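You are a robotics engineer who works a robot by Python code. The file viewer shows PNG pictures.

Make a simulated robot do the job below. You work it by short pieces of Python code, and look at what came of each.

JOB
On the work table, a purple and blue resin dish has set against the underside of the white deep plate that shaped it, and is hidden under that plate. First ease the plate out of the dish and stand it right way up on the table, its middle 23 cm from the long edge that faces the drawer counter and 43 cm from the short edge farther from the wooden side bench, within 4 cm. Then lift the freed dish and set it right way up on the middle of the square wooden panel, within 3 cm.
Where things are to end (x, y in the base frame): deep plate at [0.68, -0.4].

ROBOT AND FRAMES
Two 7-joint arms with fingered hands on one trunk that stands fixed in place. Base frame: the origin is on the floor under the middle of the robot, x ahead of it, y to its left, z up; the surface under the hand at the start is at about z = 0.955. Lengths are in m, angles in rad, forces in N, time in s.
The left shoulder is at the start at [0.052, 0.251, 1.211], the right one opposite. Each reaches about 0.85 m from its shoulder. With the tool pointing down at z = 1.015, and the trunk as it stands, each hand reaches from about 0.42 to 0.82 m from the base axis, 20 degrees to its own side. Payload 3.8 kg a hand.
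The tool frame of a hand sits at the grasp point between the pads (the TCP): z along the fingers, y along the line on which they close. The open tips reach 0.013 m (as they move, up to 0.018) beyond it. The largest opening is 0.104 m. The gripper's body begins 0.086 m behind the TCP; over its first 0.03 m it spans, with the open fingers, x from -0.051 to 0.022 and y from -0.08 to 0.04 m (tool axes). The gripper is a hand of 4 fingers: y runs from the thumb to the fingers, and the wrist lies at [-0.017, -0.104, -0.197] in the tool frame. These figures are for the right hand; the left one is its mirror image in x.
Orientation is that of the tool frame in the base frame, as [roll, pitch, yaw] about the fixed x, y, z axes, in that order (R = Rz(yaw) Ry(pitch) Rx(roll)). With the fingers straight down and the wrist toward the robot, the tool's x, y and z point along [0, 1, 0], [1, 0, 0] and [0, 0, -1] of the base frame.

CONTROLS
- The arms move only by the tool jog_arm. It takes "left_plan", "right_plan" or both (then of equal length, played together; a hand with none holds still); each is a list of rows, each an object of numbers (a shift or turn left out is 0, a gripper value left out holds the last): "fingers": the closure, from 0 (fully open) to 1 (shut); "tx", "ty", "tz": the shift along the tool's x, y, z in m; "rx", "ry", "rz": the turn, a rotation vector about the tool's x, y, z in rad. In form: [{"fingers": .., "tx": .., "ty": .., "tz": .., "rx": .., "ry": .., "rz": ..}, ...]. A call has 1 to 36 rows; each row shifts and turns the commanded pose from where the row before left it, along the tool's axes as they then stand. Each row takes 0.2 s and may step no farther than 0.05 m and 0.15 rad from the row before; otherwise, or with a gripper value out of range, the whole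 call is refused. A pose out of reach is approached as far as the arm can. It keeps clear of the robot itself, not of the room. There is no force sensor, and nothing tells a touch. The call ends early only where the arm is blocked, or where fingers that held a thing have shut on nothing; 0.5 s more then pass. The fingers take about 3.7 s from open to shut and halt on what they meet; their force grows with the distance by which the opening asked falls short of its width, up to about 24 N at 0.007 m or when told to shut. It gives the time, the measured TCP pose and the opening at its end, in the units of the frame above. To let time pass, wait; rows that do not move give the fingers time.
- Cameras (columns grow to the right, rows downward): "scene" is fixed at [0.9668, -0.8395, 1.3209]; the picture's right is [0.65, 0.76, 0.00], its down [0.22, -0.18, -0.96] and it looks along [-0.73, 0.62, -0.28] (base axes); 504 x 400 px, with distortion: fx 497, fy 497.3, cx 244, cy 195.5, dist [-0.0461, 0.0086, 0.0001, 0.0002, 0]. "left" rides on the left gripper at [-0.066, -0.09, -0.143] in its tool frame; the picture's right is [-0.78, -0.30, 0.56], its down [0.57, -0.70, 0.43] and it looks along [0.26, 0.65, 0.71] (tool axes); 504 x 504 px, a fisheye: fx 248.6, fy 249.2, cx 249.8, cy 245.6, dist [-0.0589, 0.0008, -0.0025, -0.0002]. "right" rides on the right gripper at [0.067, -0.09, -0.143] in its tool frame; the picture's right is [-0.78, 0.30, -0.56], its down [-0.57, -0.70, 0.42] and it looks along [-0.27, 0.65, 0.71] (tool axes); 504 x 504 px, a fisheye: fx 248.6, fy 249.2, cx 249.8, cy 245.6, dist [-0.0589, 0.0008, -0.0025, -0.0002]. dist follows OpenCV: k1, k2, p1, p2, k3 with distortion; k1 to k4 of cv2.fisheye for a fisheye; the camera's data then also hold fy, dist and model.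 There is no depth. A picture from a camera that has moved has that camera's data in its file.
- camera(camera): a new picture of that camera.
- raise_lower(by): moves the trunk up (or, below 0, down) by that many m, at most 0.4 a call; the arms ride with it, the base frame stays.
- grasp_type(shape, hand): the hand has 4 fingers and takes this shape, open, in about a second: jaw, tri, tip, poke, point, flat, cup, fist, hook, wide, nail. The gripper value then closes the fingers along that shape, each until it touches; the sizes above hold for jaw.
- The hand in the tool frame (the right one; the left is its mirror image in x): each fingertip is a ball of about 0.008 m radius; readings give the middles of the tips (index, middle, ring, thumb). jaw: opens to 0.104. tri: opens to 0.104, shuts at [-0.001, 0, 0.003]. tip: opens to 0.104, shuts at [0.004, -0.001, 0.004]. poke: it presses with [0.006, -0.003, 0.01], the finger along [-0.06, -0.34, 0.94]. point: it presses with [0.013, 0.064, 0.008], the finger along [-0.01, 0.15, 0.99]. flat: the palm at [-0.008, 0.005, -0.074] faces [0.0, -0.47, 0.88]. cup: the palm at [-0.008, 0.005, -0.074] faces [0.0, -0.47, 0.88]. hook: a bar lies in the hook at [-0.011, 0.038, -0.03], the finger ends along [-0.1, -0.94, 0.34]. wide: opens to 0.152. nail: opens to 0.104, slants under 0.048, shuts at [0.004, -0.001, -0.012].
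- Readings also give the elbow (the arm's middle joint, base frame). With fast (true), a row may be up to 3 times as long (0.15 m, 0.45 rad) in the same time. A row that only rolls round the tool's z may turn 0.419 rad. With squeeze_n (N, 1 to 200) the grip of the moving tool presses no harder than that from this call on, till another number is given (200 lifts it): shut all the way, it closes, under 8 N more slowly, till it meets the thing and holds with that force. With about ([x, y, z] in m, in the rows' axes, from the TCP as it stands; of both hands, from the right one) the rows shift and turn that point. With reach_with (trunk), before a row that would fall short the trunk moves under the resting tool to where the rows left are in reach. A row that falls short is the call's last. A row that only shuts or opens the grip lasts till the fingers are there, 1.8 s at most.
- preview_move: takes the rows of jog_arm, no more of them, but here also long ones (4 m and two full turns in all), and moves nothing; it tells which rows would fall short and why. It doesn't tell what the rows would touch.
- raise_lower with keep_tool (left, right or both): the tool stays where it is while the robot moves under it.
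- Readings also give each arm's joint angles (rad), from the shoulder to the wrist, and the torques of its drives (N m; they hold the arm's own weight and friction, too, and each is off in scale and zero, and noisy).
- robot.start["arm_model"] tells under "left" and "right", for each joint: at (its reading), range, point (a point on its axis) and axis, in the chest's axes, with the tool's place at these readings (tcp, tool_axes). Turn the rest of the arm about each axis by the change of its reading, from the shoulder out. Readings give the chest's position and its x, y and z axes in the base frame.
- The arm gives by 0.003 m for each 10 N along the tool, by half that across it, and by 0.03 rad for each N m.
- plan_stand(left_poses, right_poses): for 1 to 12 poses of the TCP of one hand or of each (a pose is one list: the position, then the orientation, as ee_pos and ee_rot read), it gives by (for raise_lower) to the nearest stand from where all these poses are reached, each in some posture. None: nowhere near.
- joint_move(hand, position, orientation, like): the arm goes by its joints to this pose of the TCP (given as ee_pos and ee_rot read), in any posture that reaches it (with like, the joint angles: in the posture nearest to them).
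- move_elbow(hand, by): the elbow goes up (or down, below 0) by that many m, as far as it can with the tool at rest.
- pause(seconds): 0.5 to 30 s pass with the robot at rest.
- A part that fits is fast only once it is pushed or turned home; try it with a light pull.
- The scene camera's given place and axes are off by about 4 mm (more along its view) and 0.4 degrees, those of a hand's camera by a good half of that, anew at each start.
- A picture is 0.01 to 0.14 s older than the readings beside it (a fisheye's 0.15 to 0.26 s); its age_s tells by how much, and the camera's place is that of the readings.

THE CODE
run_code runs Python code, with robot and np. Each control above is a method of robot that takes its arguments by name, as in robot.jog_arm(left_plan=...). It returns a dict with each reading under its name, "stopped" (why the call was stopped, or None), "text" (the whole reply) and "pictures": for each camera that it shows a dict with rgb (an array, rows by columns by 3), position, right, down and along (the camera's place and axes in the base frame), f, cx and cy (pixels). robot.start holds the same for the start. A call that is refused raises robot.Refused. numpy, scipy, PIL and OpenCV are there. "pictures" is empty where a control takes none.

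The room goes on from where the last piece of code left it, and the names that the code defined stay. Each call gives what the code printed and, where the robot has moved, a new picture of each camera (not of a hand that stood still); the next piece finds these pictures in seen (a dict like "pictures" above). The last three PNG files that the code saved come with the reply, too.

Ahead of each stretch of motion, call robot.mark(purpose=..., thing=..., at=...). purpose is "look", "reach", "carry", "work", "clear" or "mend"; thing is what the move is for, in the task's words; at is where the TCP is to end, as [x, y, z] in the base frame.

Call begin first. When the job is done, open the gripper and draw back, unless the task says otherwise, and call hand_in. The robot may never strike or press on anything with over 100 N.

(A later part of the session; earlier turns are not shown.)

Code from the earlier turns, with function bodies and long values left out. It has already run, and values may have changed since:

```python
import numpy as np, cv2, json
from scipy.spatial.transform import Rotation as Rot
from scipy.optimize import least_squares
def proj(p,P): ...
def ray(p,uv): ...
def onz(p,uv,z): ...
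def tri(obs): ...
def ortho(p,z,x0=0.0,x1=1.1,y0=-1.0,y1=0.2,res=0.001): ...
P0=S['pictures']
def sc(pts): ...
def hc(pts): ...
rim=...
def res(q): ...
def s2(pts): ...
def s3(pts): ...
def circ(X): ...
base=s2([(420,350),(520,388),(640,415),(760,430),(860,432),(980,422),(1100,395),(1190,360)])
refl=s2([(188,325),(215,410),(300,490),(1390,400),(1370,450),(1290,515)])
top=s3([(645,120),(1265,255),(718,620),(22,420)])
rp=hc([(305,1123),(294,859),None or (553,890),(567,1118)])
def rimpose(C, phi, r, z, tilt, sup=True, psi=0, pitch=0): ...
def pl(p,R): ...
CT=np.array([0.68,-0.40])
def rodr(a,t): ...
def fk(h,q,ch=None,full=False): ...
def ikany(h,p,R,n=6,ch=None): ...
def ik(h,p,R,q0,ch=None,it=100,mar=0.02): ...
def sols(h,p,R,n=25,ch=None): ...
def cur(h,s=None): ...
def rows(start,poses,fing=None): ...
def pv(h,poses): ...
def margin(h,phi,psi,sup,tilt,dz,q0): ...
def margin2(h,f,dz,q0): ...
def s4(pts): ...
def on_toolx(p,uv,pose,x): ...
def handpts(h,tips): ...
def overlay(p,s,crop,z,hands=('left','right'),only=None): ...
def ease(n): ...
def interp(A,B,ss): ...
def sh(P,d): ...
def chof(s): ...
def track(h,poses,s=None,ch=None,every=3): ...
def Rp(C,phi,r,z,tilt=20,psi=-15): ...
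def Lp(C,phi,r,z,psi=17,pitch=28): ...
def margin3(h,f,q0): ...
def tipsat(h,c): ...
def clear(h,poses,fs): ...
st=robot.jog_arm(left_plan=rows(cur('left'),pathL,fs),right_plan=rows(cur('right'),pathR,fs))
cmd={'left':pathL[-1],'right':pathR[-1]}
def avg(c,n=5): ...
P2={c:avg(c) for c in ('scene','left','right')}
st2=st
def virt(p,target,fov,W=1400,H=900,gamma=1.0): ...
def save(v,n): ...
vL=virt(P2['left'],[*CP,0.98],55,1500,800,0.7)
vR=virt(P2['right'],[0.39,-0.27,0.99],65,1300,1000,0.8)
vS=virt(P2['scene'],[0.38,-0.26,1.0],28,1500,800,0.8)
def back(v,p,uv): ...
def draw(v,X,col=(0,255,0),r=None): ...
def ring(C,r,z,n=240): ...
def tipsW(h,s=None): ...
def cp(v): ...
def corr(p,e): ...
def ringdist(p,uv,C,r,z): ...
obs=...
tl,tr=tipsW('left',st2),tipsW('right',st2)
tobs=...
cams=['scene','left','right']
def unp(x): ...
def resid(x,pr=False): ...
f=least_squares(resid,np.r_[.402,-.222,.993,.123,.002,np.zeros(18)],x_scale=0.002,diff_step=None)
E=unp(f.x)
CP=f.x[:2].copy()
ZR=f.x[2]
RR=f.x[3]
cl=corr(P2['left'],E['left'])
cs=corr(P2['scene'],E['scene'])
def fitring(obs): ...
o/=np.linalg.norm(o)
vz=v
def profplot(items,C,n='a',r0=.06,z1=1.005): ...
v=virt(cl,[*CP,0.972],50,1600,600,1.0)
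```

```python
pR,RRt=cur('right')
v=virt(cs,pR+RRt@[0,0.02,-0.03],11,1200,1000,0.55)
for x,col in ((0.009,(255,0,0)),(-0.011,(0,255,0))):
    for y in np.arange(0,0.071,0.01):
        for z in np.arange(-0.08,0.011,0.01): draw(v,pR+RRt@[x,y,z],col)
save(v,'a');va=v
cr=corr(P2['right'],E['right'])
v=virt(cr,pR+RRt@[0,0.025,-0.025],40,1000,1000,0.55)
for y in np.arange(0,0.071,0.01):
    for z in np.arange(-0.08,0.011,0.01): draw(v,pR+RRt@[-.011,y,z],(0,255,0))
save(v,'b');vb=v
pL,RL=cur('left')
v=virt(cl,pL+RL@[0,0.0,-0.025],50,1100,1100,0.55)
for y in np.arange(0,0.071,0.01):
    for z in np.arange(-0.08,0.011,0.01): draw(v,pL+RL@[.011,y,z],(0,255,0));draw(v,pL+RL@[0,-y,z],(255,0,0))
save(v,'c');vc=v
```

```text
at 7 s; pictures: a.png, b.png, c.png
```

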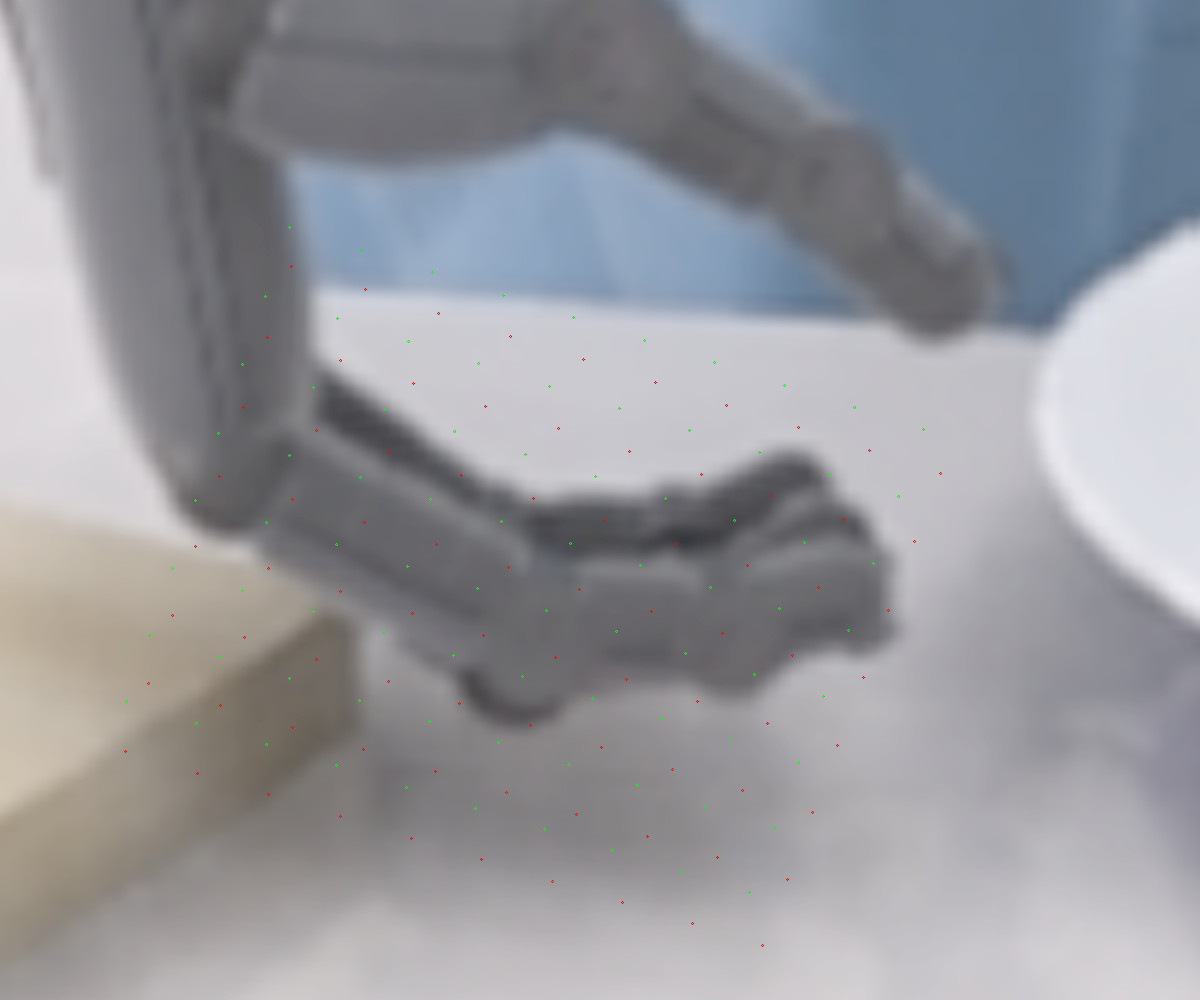

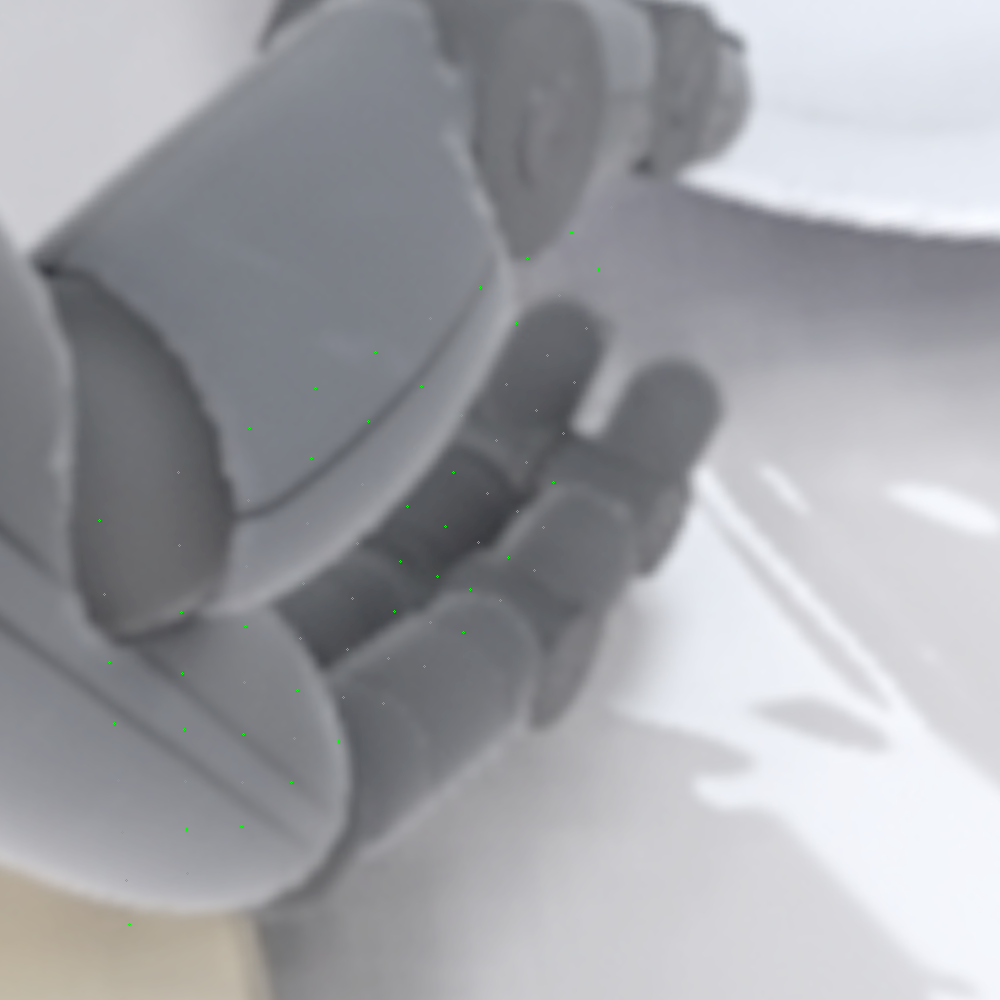

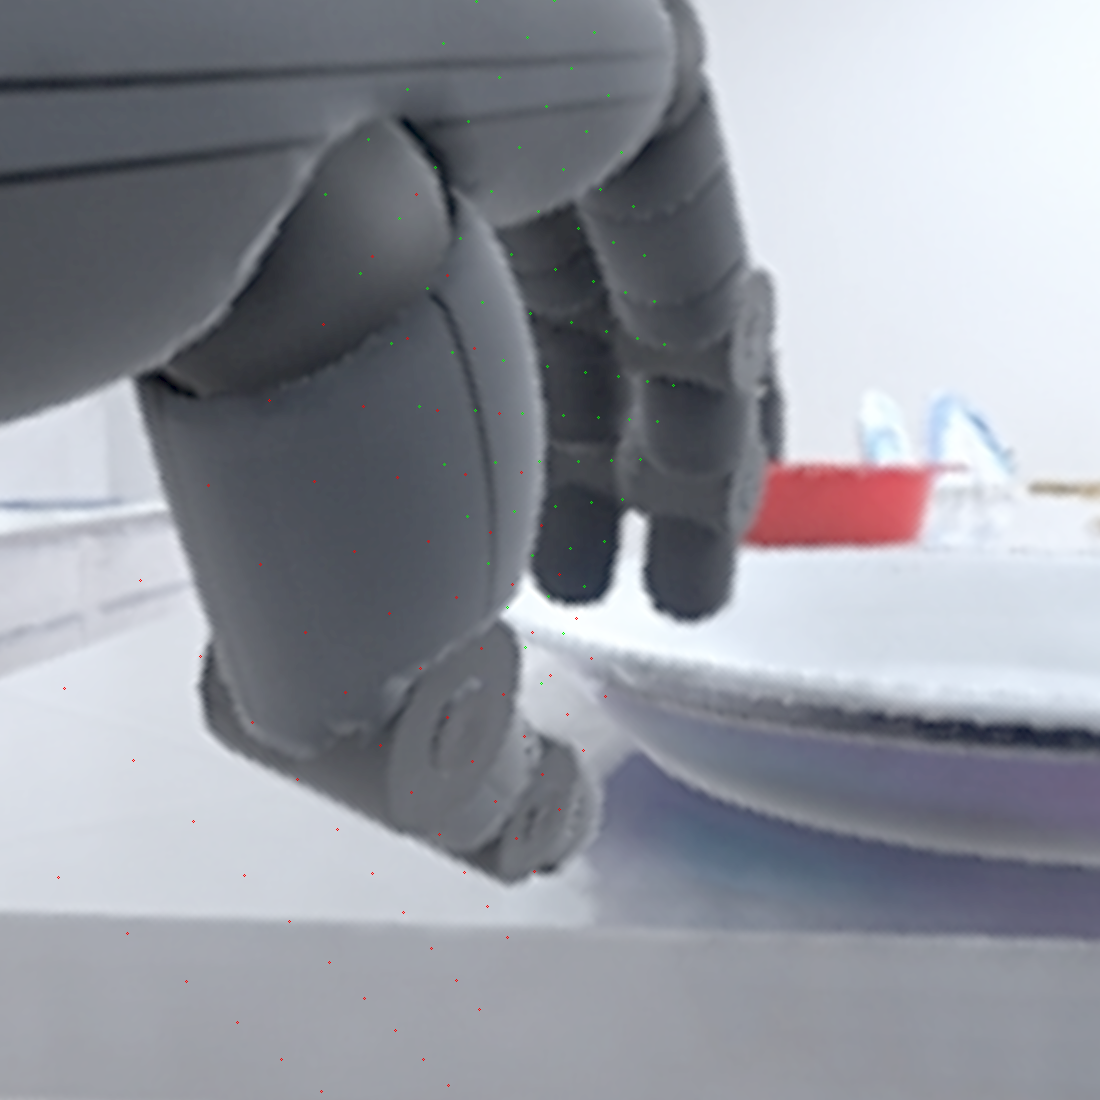

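```python
PROF=np.array([[0.0,0.962],[0.079,0.962],[0.1005,0.983],[0.1220,0.9933]])
DPROF=np.array([[0.0,0.957],[0.084,0.957],[0.0965,0.9675],[0.1068,0.9802]])
def segd(P,prof):
    P=np.atleast_2d(P);D=[]
    for a,b in zip(prof[:-1],prof[1:]):
        t=np.clip((P-a)@(b-a)/((b-a)@(b-a)),0,1);D.append(np.linalg.norm(P-a-t[:,None]*(b-a),axis=1))
    return np.min(D,0)
def rz(W,C): return np.stack([np.hypot(*(W[:,:2]-C).T),W[:,2]],1)
def tips2(h,c):
    y=0.0083+0.052*(1-c);s=1 if h=='right' else -1
    return np.array([[s*(.007+.006*(1-c)),y-.0002,.004],[-s*.011,y-.0002,.004],[-s*.0305,y-.0004,.0005],[0,-y-.0003,.0033]])
def low(h,P,c):
    t=tips2(h,c);pts=np.vstack([t,t[1]+[0,.0255,-.036],t[1]+[0,.012,-.011],t[2]+[0,.017,-.038],t[3]+[0,-.007,-.019],t[3]+[0,-.018,-.05]])
    return ((P[0]+pts@P[1].T)[:,2]-np.r_[[.008]*4,.0085,.0075,.0085,.009,.012]).min()
def rep(h,P,c,C=None):
    C=CP if C is None else C
    q=rz(P[0]+tips2(h,c)@P[1].T,C)
    print(h,'r',(q[:,0]*1000).round(1),'z',(q[:,1]*1000).round(1),'plate',((segd(q,PROF)-.0107)*1000).round(1),'dish',((segd(q,DPROF)-.010)*1000).round(1),'low',round((low(h,P,c)-.955)*1000,1))
def Rp(C,phi,r,z): return rimpose(C,phi,r,z,26,True,-15,6)
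def Lp(C,phi,r,z): return rimpose(C,phi,r,z,24,False,16,23)
gR=(0.1190,0.9915);gL=(0.1140,0.9900)
rep('right',Rp(CP,253,*gR),.95);rep('left',Lp(CP,98,*gL),.94)
def bez(A,M,B,n):
    ss=ease(n);Rs=interp(A,B,np.minimum(1,ss*1.3))
    return [((1-s)**2*A[0]+2*s*(1-s)*M+s*s*B[0],R[1]) for s,R in zip(ss,Rs)]
n=10
pathR=bez(cmd['right'],Rp(CP,253,.145,1.000)[0],Rp(CP,253,*gR),n);pathL=bez(cmd['left'],Lp(CP,98,.135,.997)[0],Lp(CP,98,*gL),n)
for P in pathR:rep('right',P,.8)
for P in pathL:rep('left',P,.8)
print(margin3('left',lambda C:Lp(C,102,gL[0],.986),[1.24,-.3,-1.57,.9,-.67,-.39,1.9]),margin3('right',lambda C:Rp(C,257,gR[0],1.0),[1.33,1.07,-1.2,1.1,1.9,-1.2,1.95]))
for phi in (250,253,256,259,262): 
    P=Rp(CP,phi,gR[0],.99);print(phi,ik('right',*P,st['right_joint angles'],chof(st)),pv('right',[P,sh(P,[0,0,.05])]))
```

```text
right r [123.3 119.2 120.7 110.4] z [981.2 979.1 978.9 999.3] plate [ 0.8  0.9  1.8 -0.3] dish [6.5 2.5 4.  9.5] low 12.1
left r [101.6 106.9 117.5 120.3] z [ 994.   996.1 1000.6  979.6] plate [-1.2 -1.7 -2.1  0.9] dish [ 4.8  5.9 13.1  3.5] low 16.6
right r [163.5 158.7 159.4 148.8] z [ 993.4  991.7  991.3 1028.1] plate [30.8 26.1 26.7 33.2] dish [48.2 43.2 43.7 53.6] low 16.4
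right r [161.5 156.8 157.4 146. ] z [ 991.6  989.8  989.5 1026. ] plate [28.8 24.2 24.9 29.8] dish [45.9 40.9 41.5 50.3] low 15.5
right r [158.  153.4 154.1 141.4] z [ 988.9  987.   986.7 1022.7] plate [25.6 21.3 22.1 24.5] dish [41.9 37.1 37.8 44.8] low 14.1
right r [153.9 149.3 150.2 136.1] z [ 986.1  984.2  983.9 1019.4] plate [22.  18.1 19.  19. ] dish [37.5 32.7 33.5 38.9] low 12.9
right r [149.4 144.9 145.8 130.4] z [ 983.5  981.5  981.2 1016.2] plate [18.4 15.1 16.  13.7] dish [32.7 28.1 29.1 33.1] low 11.7
right r [144.5 140.1 141.1 124.3] z [ 981.1  979.   978.7 1013.1] plate [14.9 12.3 13.3  9.2] dish [27.7 23.3 24.3 27.3] low 10.8
right r [139.1 134.8 135.9 117.8] z [ 978.8  976.6  976.4 1010.1] plate [11.7 10.3 11.2  6.6] dish [22.3 18.2 19.4 21.9] low 9.6
right r [133.1 128.7 130.  111.7] z [ 976.5  974.3  974.1 1007.8] plate [ 9.4  9.3 10.1  6.8] dish [16.5 12.7 14.  18. ] low 7.3
right r [129.  124.7 126.1 107.7] z [ 975.1  972.9  972.7 1006.4] plate [8.7 8.8 9.7 7.3] dish [12.8  9.3 10.7 16.2] low 5.9
right r [127.7 123.3 124.8 106.3] z [ 974.7  972.5  972.2 1005.9] plate [8.6 8.7 9.5 7.5] dish [11.6  8.2  9.6 15.7] low 5.4
left r [141.  147.2 157.8 170. ] z [1009.2 1011.  1015.1  984.2] plate [14.1 20.1 31.2 38.2] dish [34.9 40.8 51.7 53.3] low 21.2
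left r [137.1 143.1 153.7 166.1] z [1008.7 1010.4 1014.6  983.7] plate [10.8 16.5 27.5 34.4] dish [31.5 37.3 48.1 49.4] low 20.7
left r [130.8 136.8 147.4 159.9] z [1007.6 1009.5 1013.7  982.8] plate [ 6.2 11.2 21.9 28.7] dish [26.5 31.9 42.6 43.2] low 19.8
left r [124.5 130.3 140.9 153.6] z [1006.4 1008.4 1012.7  981.7] plate [ 2.7  6.5 16.4 23. ] dish [21.6 26.7 37.1 36.8] low 18.7
left r [118.2 124.  134.5 147.4] z [1005.1 1007.1 1011.5  980.5] plate [ 1.7  3.3 11.4 17.8] dish [17.4 21.9 31.8 30.6] low 17.5
left r [112.1 117.8 128.4 141.4] z [1003.6 1005.7 1010.2  979.1] plate [ 2.9  2.4  7.3 13.3] dish [14.  17.8 26.9 24.6] low 16.1
left r [106.2 111.8 122.4 135.5] z [1002.  1004.1 1008.7  977.6] plate [ 4.   3.5  4.7 10. ] dish [11.8 14.5 22.5 18.8] low 14.6
left r [100.7 106.3 117.1 130. ] z [1000.4 1002.5 1007.1  976. ] plate [4.9 4.4 4.  8.4] dish [11.1 12.4 18.8 13.6] low 13.0
left r [ 97.3 102.9 113.8 126.6] z [ 999.3 1001.5 1006.   974.9] plate [5.4 4.9 4.3 7.9] dish [11.3 11.6 16.7 10.5] low 11.9
left r [ 96.2 101.8 112.7 125.5] z [ 998.9 1001.1 1005.7  974.6] plate [5.5 5.1 4.5 7.7] dish [11.5 11.5 16.1  9.5] low 11.6
10 15
250 (array([ 0.5927,  2.2154, -0.5786,  2.4933,  2.0331, -0.7183,  2.5746]), np.float64(0.0005625121222244143)) every row is in reach
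253 (array([ 0.5889,  2.1771, -0.5676,  2.4541,  2.0485, -0.757 ,  2.5045]), np.float64(9.066811659945142e-06)) every row is in reach
256 (array([ 0.5936,  2.1253, -0.5549,  2.4121,  2.0523, -0.812 ,  2.4459]), np.float64(1.1022198657350726e-05)) every row is in reach
259 (array([ 0.5945,  2.0729, -0.5373,  2.3698,  2.0532, -0.8678,  2.391 ]), np.float64(1.834998996443778e-05)) every row is in reach
262 (array([ 0.5921,  2.0189, -0.5144,  2.3274,  2.0505, -0.9254,  2.3401]), np.float64(3.698386716238248e-05)) every row is in reach
at 7 s; pictures: scene
```

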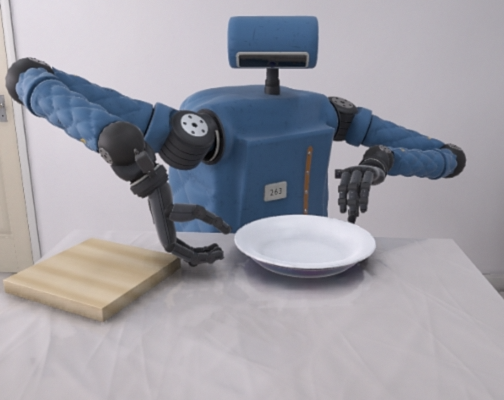

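```python
def Lp(C,phi,r,z): return rimpose(C,phi,r,z,27,False,16,20.5)
gR=(0.1188,0.9920);gL=(0.1135,0.9912)
pathR=bez(cmd['right'],Rp(CP,254,.145,1.000)[0],Rp(CP,255,*gR),n);pathL=bez(cmd['left'],Lp(CP,98,.135,1.003)[0],Lp(CP,98,*gL),n)
fR=[.8]*n;fL=[.75]*6+[.8]*4
for P,c in zip(pathL,fL):rep('left',P,c)
rep('left',pathL[-1],.94);rep('right',pathR[-1],.95)
def go(L=None,R=None,fL=None,fR=None,quiet=False,**kw):
    global st
    a={}
    if L is not None:a['left_plan']=rows(cmd['left'],L,fL)
    if R is not None:a['right_plan']=rows(cmd['right'],R,fR)
    st=robot.jog_arm(**a,**kw)
    if L is not None:cmd['left']=L[-1]
    if R is not None:cmd['right']=R[-1]
    print('stopped',st['stopped'])
    if not quiet:print(st['text'])
    for h in cmd: print(h,'err',cur(h)[0]-cmd[h][0],Rot.from_matrix(cur(h)[1]@cmd[h][1].T).as_rotvec())
robot.mark(purpose='reach',thing='white deep plate',at=[float(v) for v in pathR[-1][0]])
go(pathL,pathR,fL,fR)
def look(n=3): return {c:corr(avg(c,n),E[c]) for c in cams}
P3=look()
v=virt(P3['left'],[CP[0]+.0,CP[1]+.02,0.98],65,1500,800,0.7);draw(v,ring(CP,RR,ZR),(255,0,0));draw(v,tipsW('left'),r=.008);draw(v,tipsW('right'),r=.008);save(v,'a')
v=virt(P3['right'],[0.39,-0.27,0.99],70,1300,1000,0.8);draw(v,ring(CP,RR,ZR),(255,0,0));draw(v,tipsW('right'),r=.008);save(v,'b')
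save(virt(P3['scene'],[0.38,-0.26,1.0],28,1500,800,0.8),'c')
```

```text
left r [139.1 145.4 156.  171.8] z [1011.3 1013.1 1017.2  982.7] plate [14.2 19.9 30.9 40.3] dish [34.9 40.7 51.6 55.1] low 19.7
left r [135.1 141.3 151.9 167.9] z [1011.6 1013.4 1017.6  983. ] plate [11.8 17.2 27.8 36.3] dish [32.3 37.9 48.6 51.2] low 20.0
left r [128.9 134.9 145.5 161.8] z [1011.6 1013.5 1017.9  983.2] plate [ 8.8 13.3 23.3 30.3] dish [28.4 33.6 44.  45.1] low 20.2
left r [122.4 128.3 138.9 155.5] z [1011.  1013.1 1017.6  982.9] plate [ 7.1 10.1 18.9 24.3] dish [24.6 29.3 39.3 38.7] low 19.9
left r [116.1 121.9 132.4 149.3] z [1010.  1012.2 1016.8  982.1] plate [ 7.   8.2 15.  18.8] dish [21.2 25.4 34.7 32.5] low 19.1
left r [109.9 115.6 126.1 143.2] z [1008.4 1010.8 1015.5  980.7] plate [ 8.2  7.9 11.8 14. ] dish [18.4 21.8 30.2 26.4] low 17.7
left r [105.9 111.3 121.7 135.4] z [1004.6 1007.  1011.8  980.6] plate [6.5 6.3 7.8 7.8] dish [14.4 17.2 25.  18.6] low 17.6
left r [100.3 105.7 116.3 129.8] z [1002.3 1004.7 1009.5  978.2] plate [6.8 6.6 6.5 6.3] dish [13.  14.5 20.8 13.1] low 15.2
left r [ 96.8 102.2 112.9 126.3] z [1000.5 1002.9 1007.8  976.5] plate [6.7 6.5 6.2 6.3] dish [12.7 13.2 18.2  9.9] low 13.5
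left r [ 95.6 101.1 111.8 125.2] z [ 999.9 1002.3 1007.1  975.9] plate [6.6 6.5 6.2 6.4] dish [12.6 12.8 17.4  8.9] low 12.9
left r [101.1 106.3 116.7 119.9] z [ 995.   997.3 1002.2  980.8] plate [-0.1 -0.3 -0.4 -0.4] dish [ 5.9  7.2 14.1  3.1] low 17.8
right r [123.1 119.  120.5 110.2] z [981.7 979.6 979.4 999.8] plate [0.3 0.4 1.2 0.3] dish [6.4 2.2 3.7 9.9] low 12.6
stopped None
clock: 9.9
left_ee_pos: [0.3872, -0.1116, 0.9904]
left_ee_rot: [2.381, -0.122, 0.396]
left_gripper_width: 0.0197
left_shape: jaw
left_fingertips: [[-0.0074, 0.0177, 0.0042], [0.0102, 0.0181, 0.004], [0.0305, 0.0179, -0.0002], [0.0, -0.0187, 0.0035]]
left_joint angles: [1.351, 0.504, -1.484, 2.351, 0.143, -0.726, 1.011]
left_joint torques: [12.36, -1.26, 8.23, 1.55, -0.73, 0.58, 0.02]
left_elbow: [0.3536, 0.3814, 1.0281]
right_ee_pos: [0.3691, -0.3373, 0.9926]
right_ee_rot: [-2.121, -0.116, -0.498]
right_gripper_width: 0.0192
right_shape: jaw
right_fingertips: [[0.0078, 0.0184, 0.0039], [-0.011, 0.0185, 0.0041], [-0.0315, 0.0183, 0.0], [-0.0001, -0.0192, 0.0035]]
right_joint angles: [0.611, 2.168, -0.56, 2.443, 2.068, -0.792, 2.463]
right_joint torques: [5.89, 7.98, 5.33, -1.22, 0.13, 0.36, -0.09]
right_elbow: [0.0182, -0.5286, 1.2909]
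left joints allow a turn about the tool's z of: [3.491, -0.175]
right joints allow a turn about the tool's z of: [1.396, -0.175]
trunk travel left (down, up): [-0.282, 0.474]
chest position: [0.0566, -0.0008, 1.1311]
chest axes: [[0.9891, 0.0002, -0.147], [0.0, 1.0, 0.001], [0.147, -0.001, 0.9891]]
left err [ 0.0016 -0.0015 -0.0008] [-0.0041  0.002   0.0059]
right err [-0.0016 -0.0001  0.0006] [-0.0056  0.0005 -0.0005]
at 10 s; pictures: scene, right, left, a.png, b.png, c.png
```

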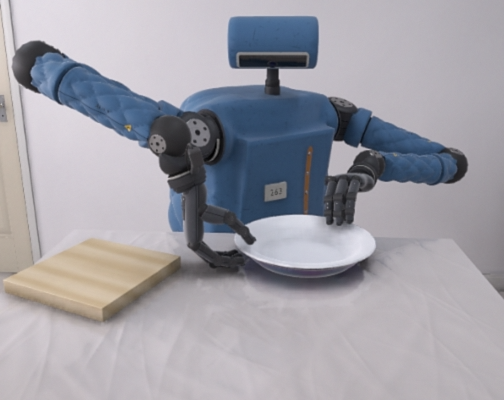

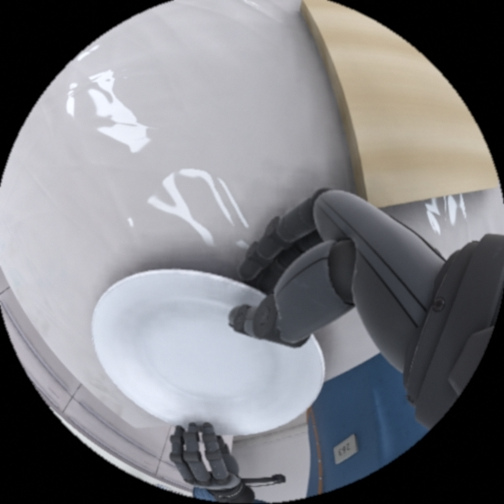

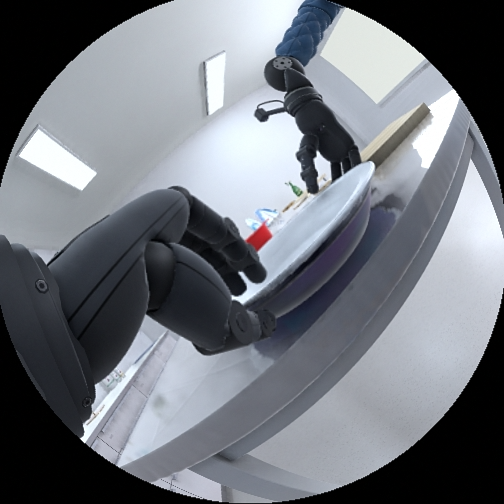

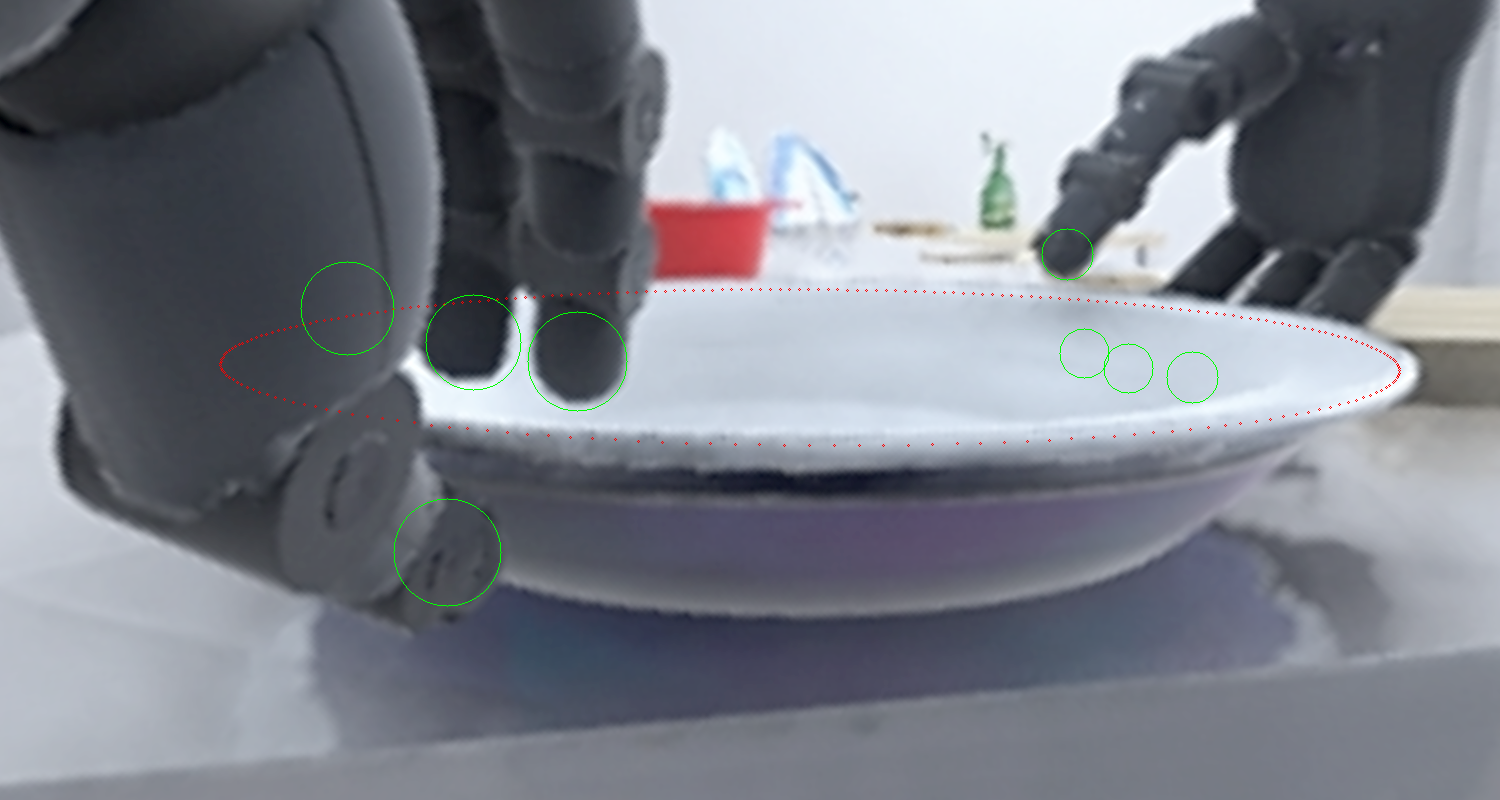

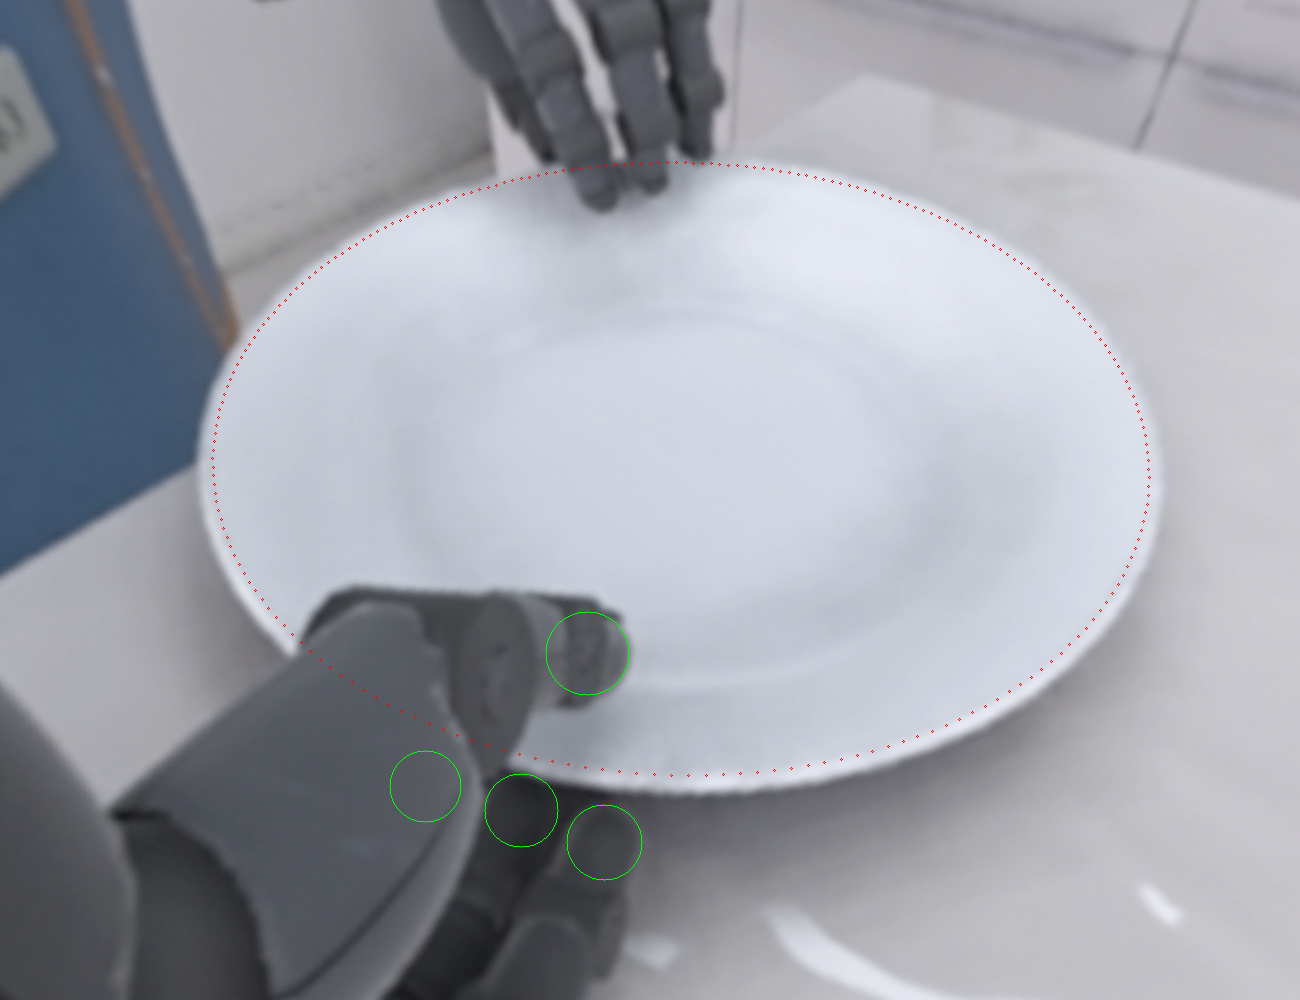

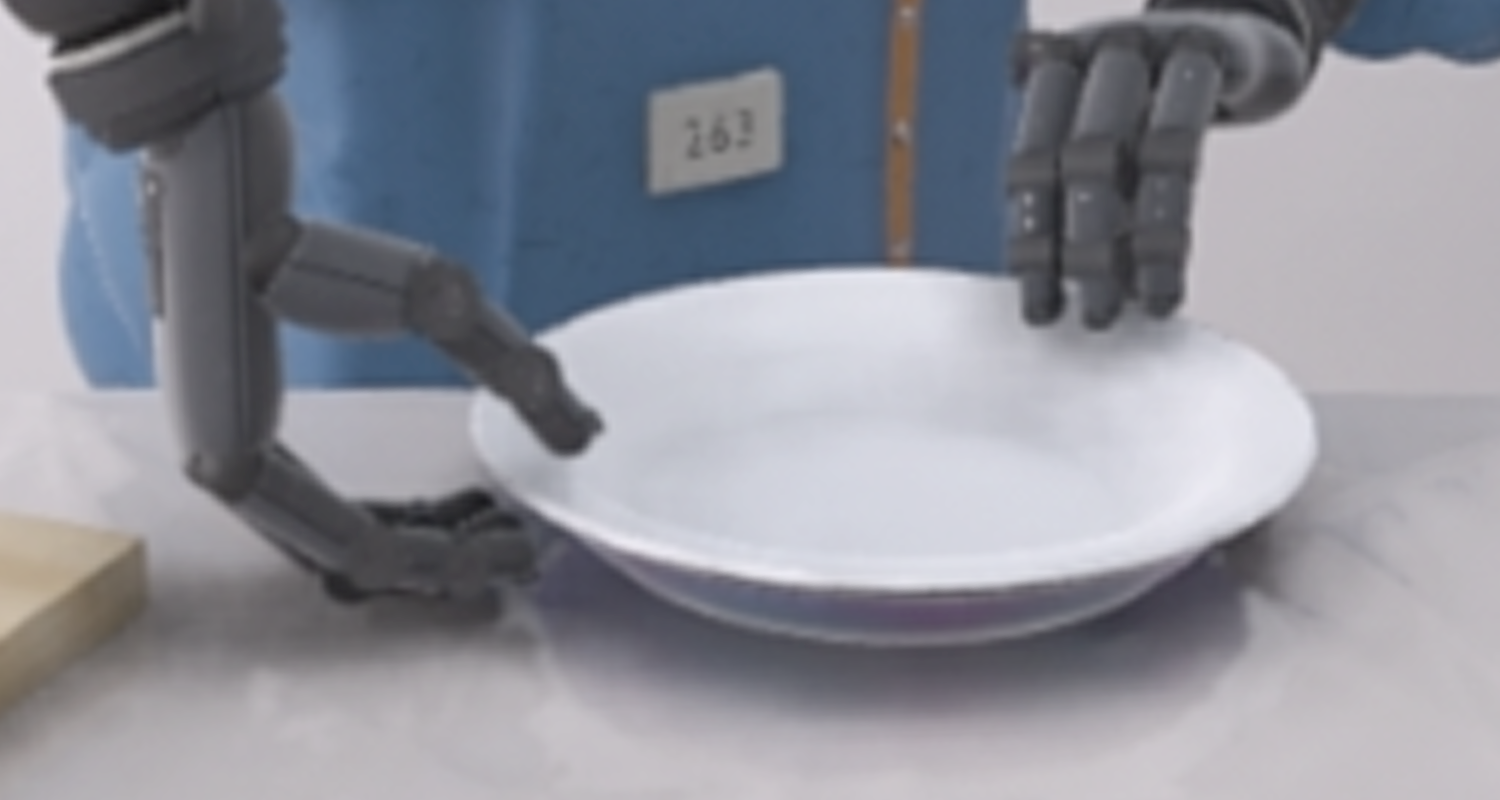

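```python
st_open=st
st=robot.jog_arm(left_plan=[{'fingers':1.0}],right_plan=[{'fingers':1.0}]);print(st['stopped'],st['text'])
for h in cmd:
    q=rz(tipsW(h),CP);print(h,q.T,(segd(q,PROF)-.0107)*1000,(segd(q,DPROF)-.01)*1000)
def views(P,C,z,tgt=None):
    v=virt(P['left'],[C[0],C[1]+.02,z-.013],65,1500,800,0.7);draw(v,ring(C,RR,z),(255,0,0));draw(v,tipsW('left'),r=.008);draw(v,tipsW('right'),r=.008);save(v,'a')
    v=virt(P['right'],[C[0]-.01,C[1]-.05,z],70,1100,850,0.8);draw(v,ring(C,RR,z),(255,0,0));draw(v,tipsW('right'),r=.008);save(v,'b')
    v=virt(P['scene'],tgt or [0.38,-0.26,1.0],28,1500,800,0.8);draw(v,ring(C,RR,z),(255,0,0));save(v,'c')
P4=look();views(P4,CP,ZR)
```

```text
None clock: 11.2
left_ee_pos: [0.3864, -0.1119, 0.9919]
left_ee_rot: [2.372, -0.126, 0.395]
left_gripper_width: 0.0018
left_shape: jaw
left_fingertips: [[-0.0066, 0.0067, 0.0047], [0.0106, 0.0093, 0.0039], [0.0299, 0.0067, 0.0006], [0.0003, -0.0088, 0.0017]]
left_joint angles: [1.349, 0.504, -1.482, 2.351, 0.136, -0.723, 1.011]
left_joint torques: [11.23, 1.22, 6.7, 0.37, -0.02, -0.08, 0.09]
left_elbow: [0.3548, 0.3766, 1.0244]
right_ee_pos: [0.3708, -0.3375, 0.9919]
right_ee_rot: [-2.118, -0.117, -0.497]
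right_gripper_width: 0.002
right_shape: jaw
right_fingertips: [[0.0067, 0.0049, 0.0029], [-0.0105, 0.0076, 0.0034], [-0.0305, 0.0045, 0.0013], [0.001, -0.0093, 0.0023]]
right_joint angles: [0.607, 2.166, -0.557, 2.443, 2.068, -0.791, 2.463]
right_joint torques: [3.89, 7.86, 4.93, -1.88, -0.14, 0.05, 0.07]
right_elbow: [0.0182, -0.5286, 1.2909]
left joints allow a turn about the tool's z of: [3.491, -0.175]
right joints allow a turn about the tool's z of: [1.396, -0.175]
trunk travel left (down, up): [-0.282, 0.474]
chest position: [0.0562, -0.0004, 1.1312]
chest axes: [[0.9892, 0.0001, -0.1466], [0.0, 1.0, 0.0007], [0.1466, -0.0007, 0.9892]]
left [[0.1021 0.1058 0.1178 0.1168]
 [0.9923 0.9969 0.9999 0.9847]] [-2.9714 -0.4646 -2.9531 -5.1292] [ 3.0165  6.7052 12.5007  0.9839]
right [[0.1211 0.1182 0.117  0.1125]
 [0.987  0.9825 0.9839 0.9987]] [-5.4524 -2.5613 -4.3494 -1.7136] [5.8039 1.6575 0.8109 9.3752]
at 11 s; pictures: scene, right, left, a.png, b.png, c.png
```

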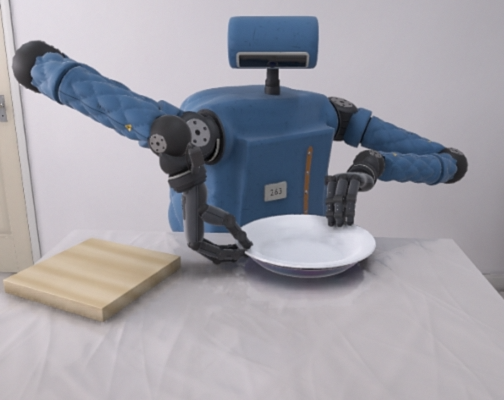

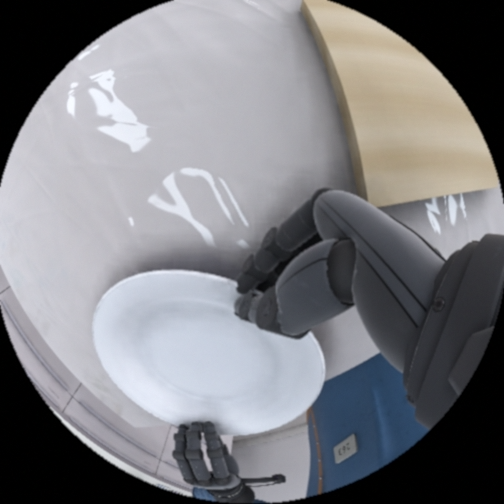

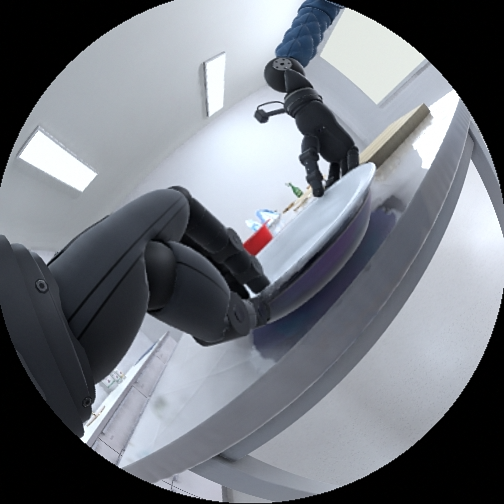

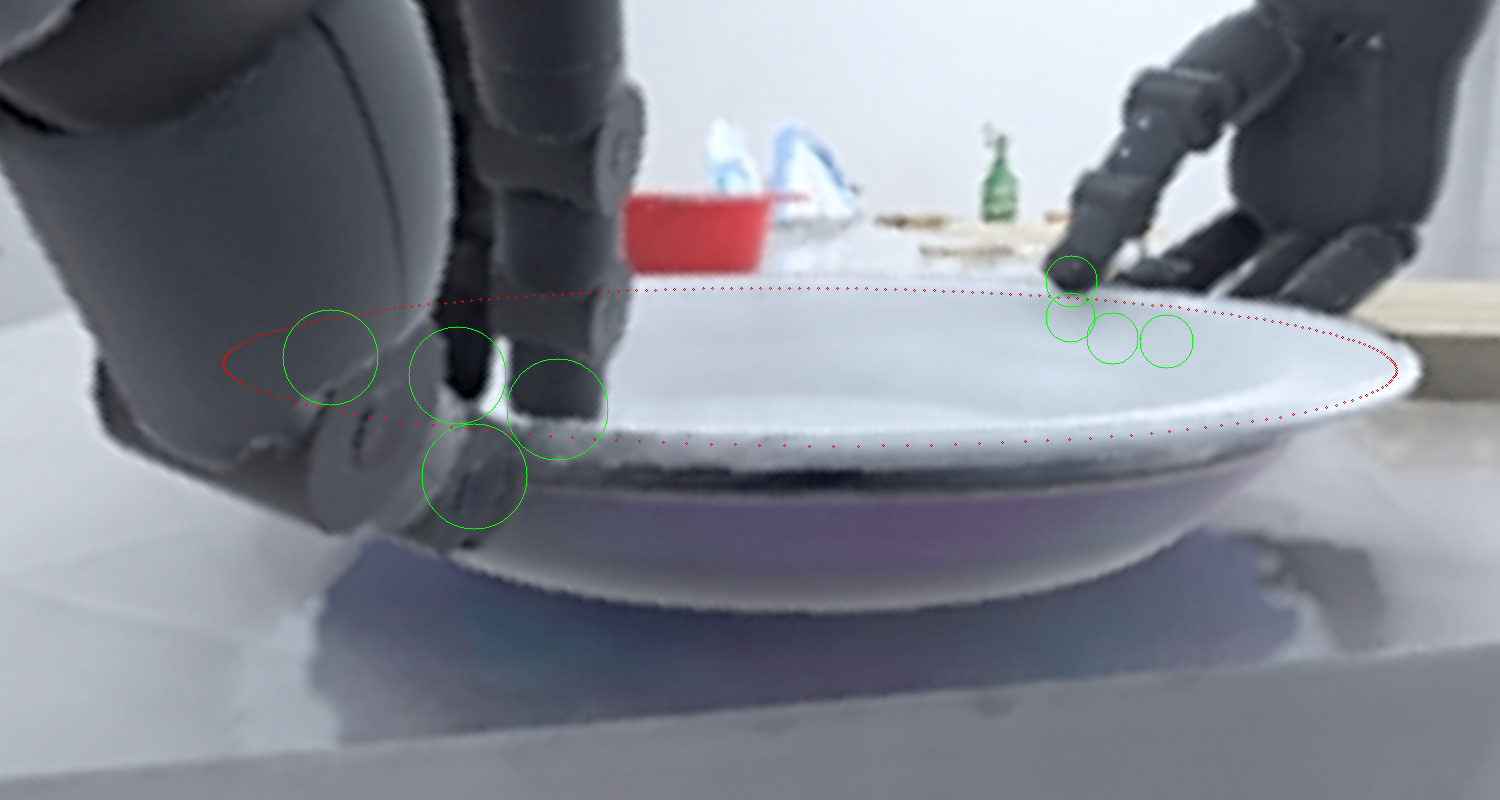

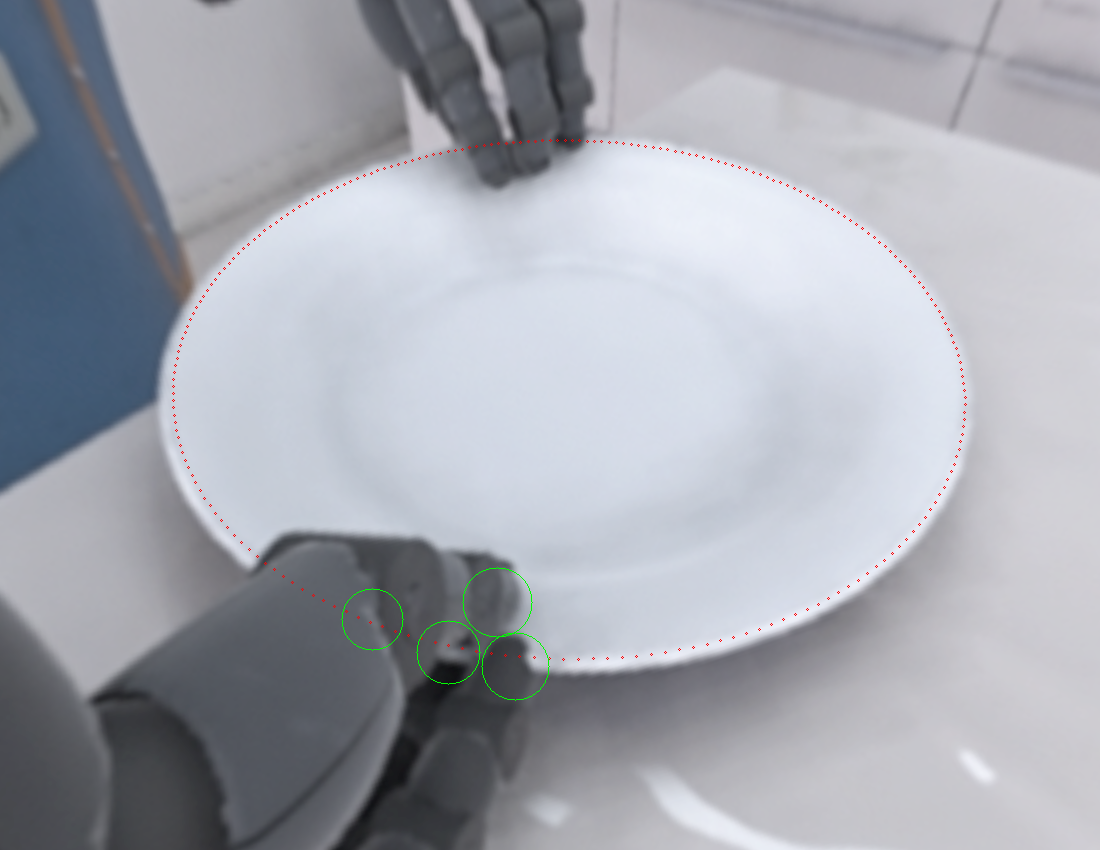

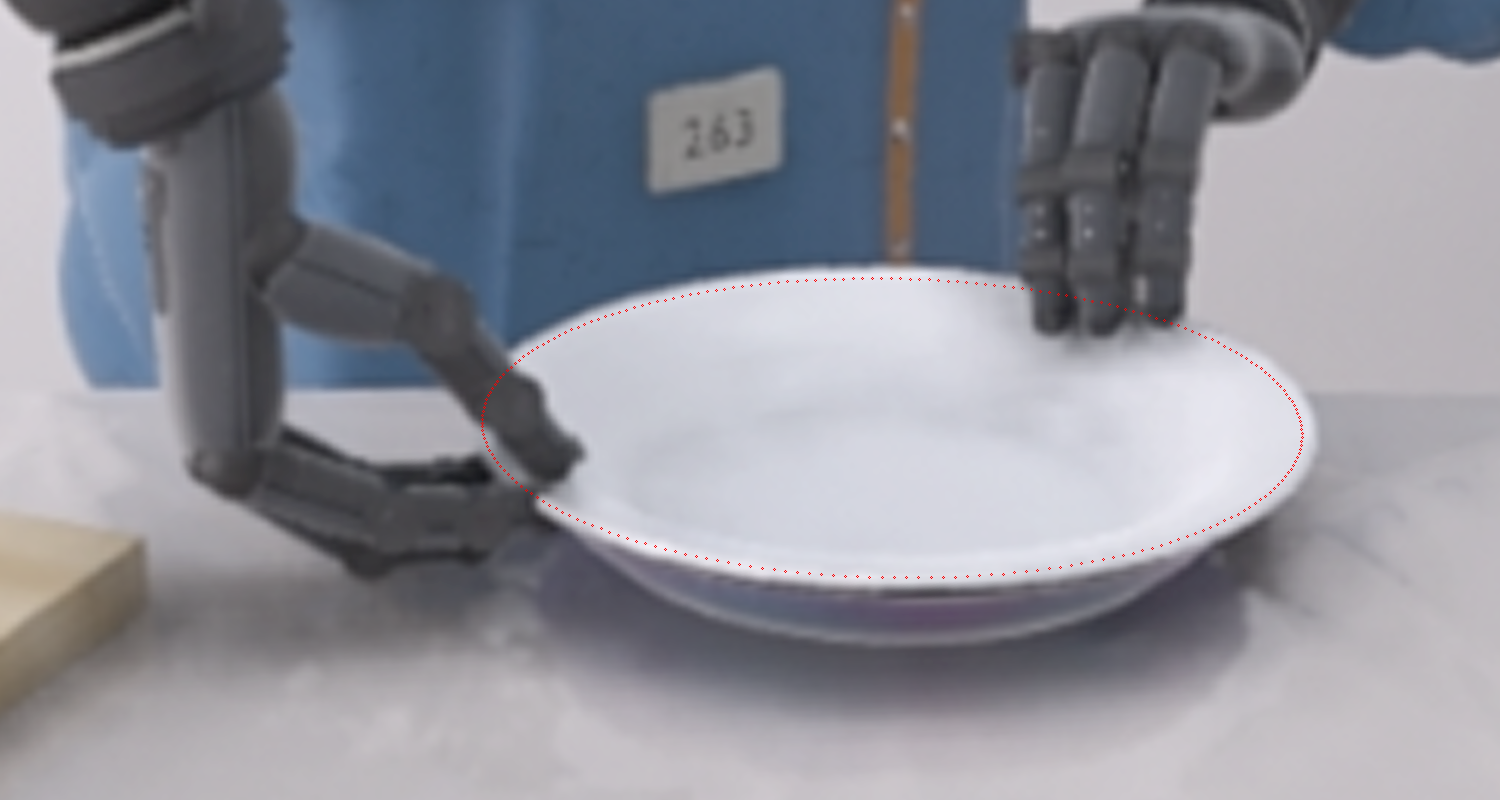

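```python
G={h:cmd[h] for h in cmd};C3=np.r_[CP,ZR]
def held(h,d,rv=(0,0,0)):
    Q=Rot.from_rotvec(rv).as_matrix();return (C3+np.array(d,float)+Q@(G[h][0]-C3),Q@G[h][1])
robot.mark(purpose='carry',thing='white deep plate',at=[float(v) for v in held('right',np.r_[CT-CP,-0.004])[0]])
ss=ease(8)
go([held('left',[0,0,.016*s]) for s in ss],[held('right',[0,0,.016*s]) for s in ss])
P5=look();views(P5,CP,ZR+.016)
```

```text
stopped None
clock: 13.3
left_ee_pos: [0.3871, -0.1125, 1.007]
left_ee_rot: [2.371, -0.121, 0.393]
left_gripper_width: 0.001
left_shape: jaw
left_fingertips: [[-0.0066, 0.0067, 0.0047], [0.0112, 0.0065, 0.004], [0.0295, 0.0039, -0.001], [0.0003, -0.0088, 0.0017]]
left_joint angles: [1.388, 0.501, -1.461, 2.361, 0.188, -0.733, 1.014]
left_joint torques: [13.22, 1.3, 7.83, 1.02, -0.45, -0.03, -0.1]
left_elbow: [0.3564, 0.3821, 1.0364]
right_ee_pos: [0.3705, -0.3378, 1.008]
right_ee_rot: [-2.116, -0.114, -0.499]
right_gripper_width: 0.0002
right_shape: jaw
right_fingertips: [[0.0072, 0.0058, 0.0038], [-0.0105, 0.0052, 0.0028], [-0.0297, 0.0016, -0.0011], [0.0007, -0.0076, 0.0013]]
right_joint angles: [0.637, 2.175, -0.525, 2.428, 2.122, -0.841, 2.449]
right_joint torques: [6.63, 8.69, 5.92, -2.5, -0.09, 0.37, 0.05]
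right_elbow: [0.0152, -0.5226, 1.2924]
left joints allow a turn about the tool's z of: [3.491, -0.349]
right joints allow a turn about the tool's z of: [1.396, -0.175]
trunk travel left (down, up): [-0.282, 0.474]
chest position: [0.0566, -0.0009, 1.1311]
chest axes: [[0.9891, 0.0002, -0.147], [0.0, 1.0, 0.0011], [0.147, -0.0011, 0.9891]]
left err [ 0.0015 -0.0024 -0.0002] [-0.0137 -0.0008  0.0016]
right err [-0.0002 -0.0006  0.    ] [-0.0003 -0.0002 -0.0009]
at 13 s; pictures: scene, right, left, a.png, b.png, c.png
```

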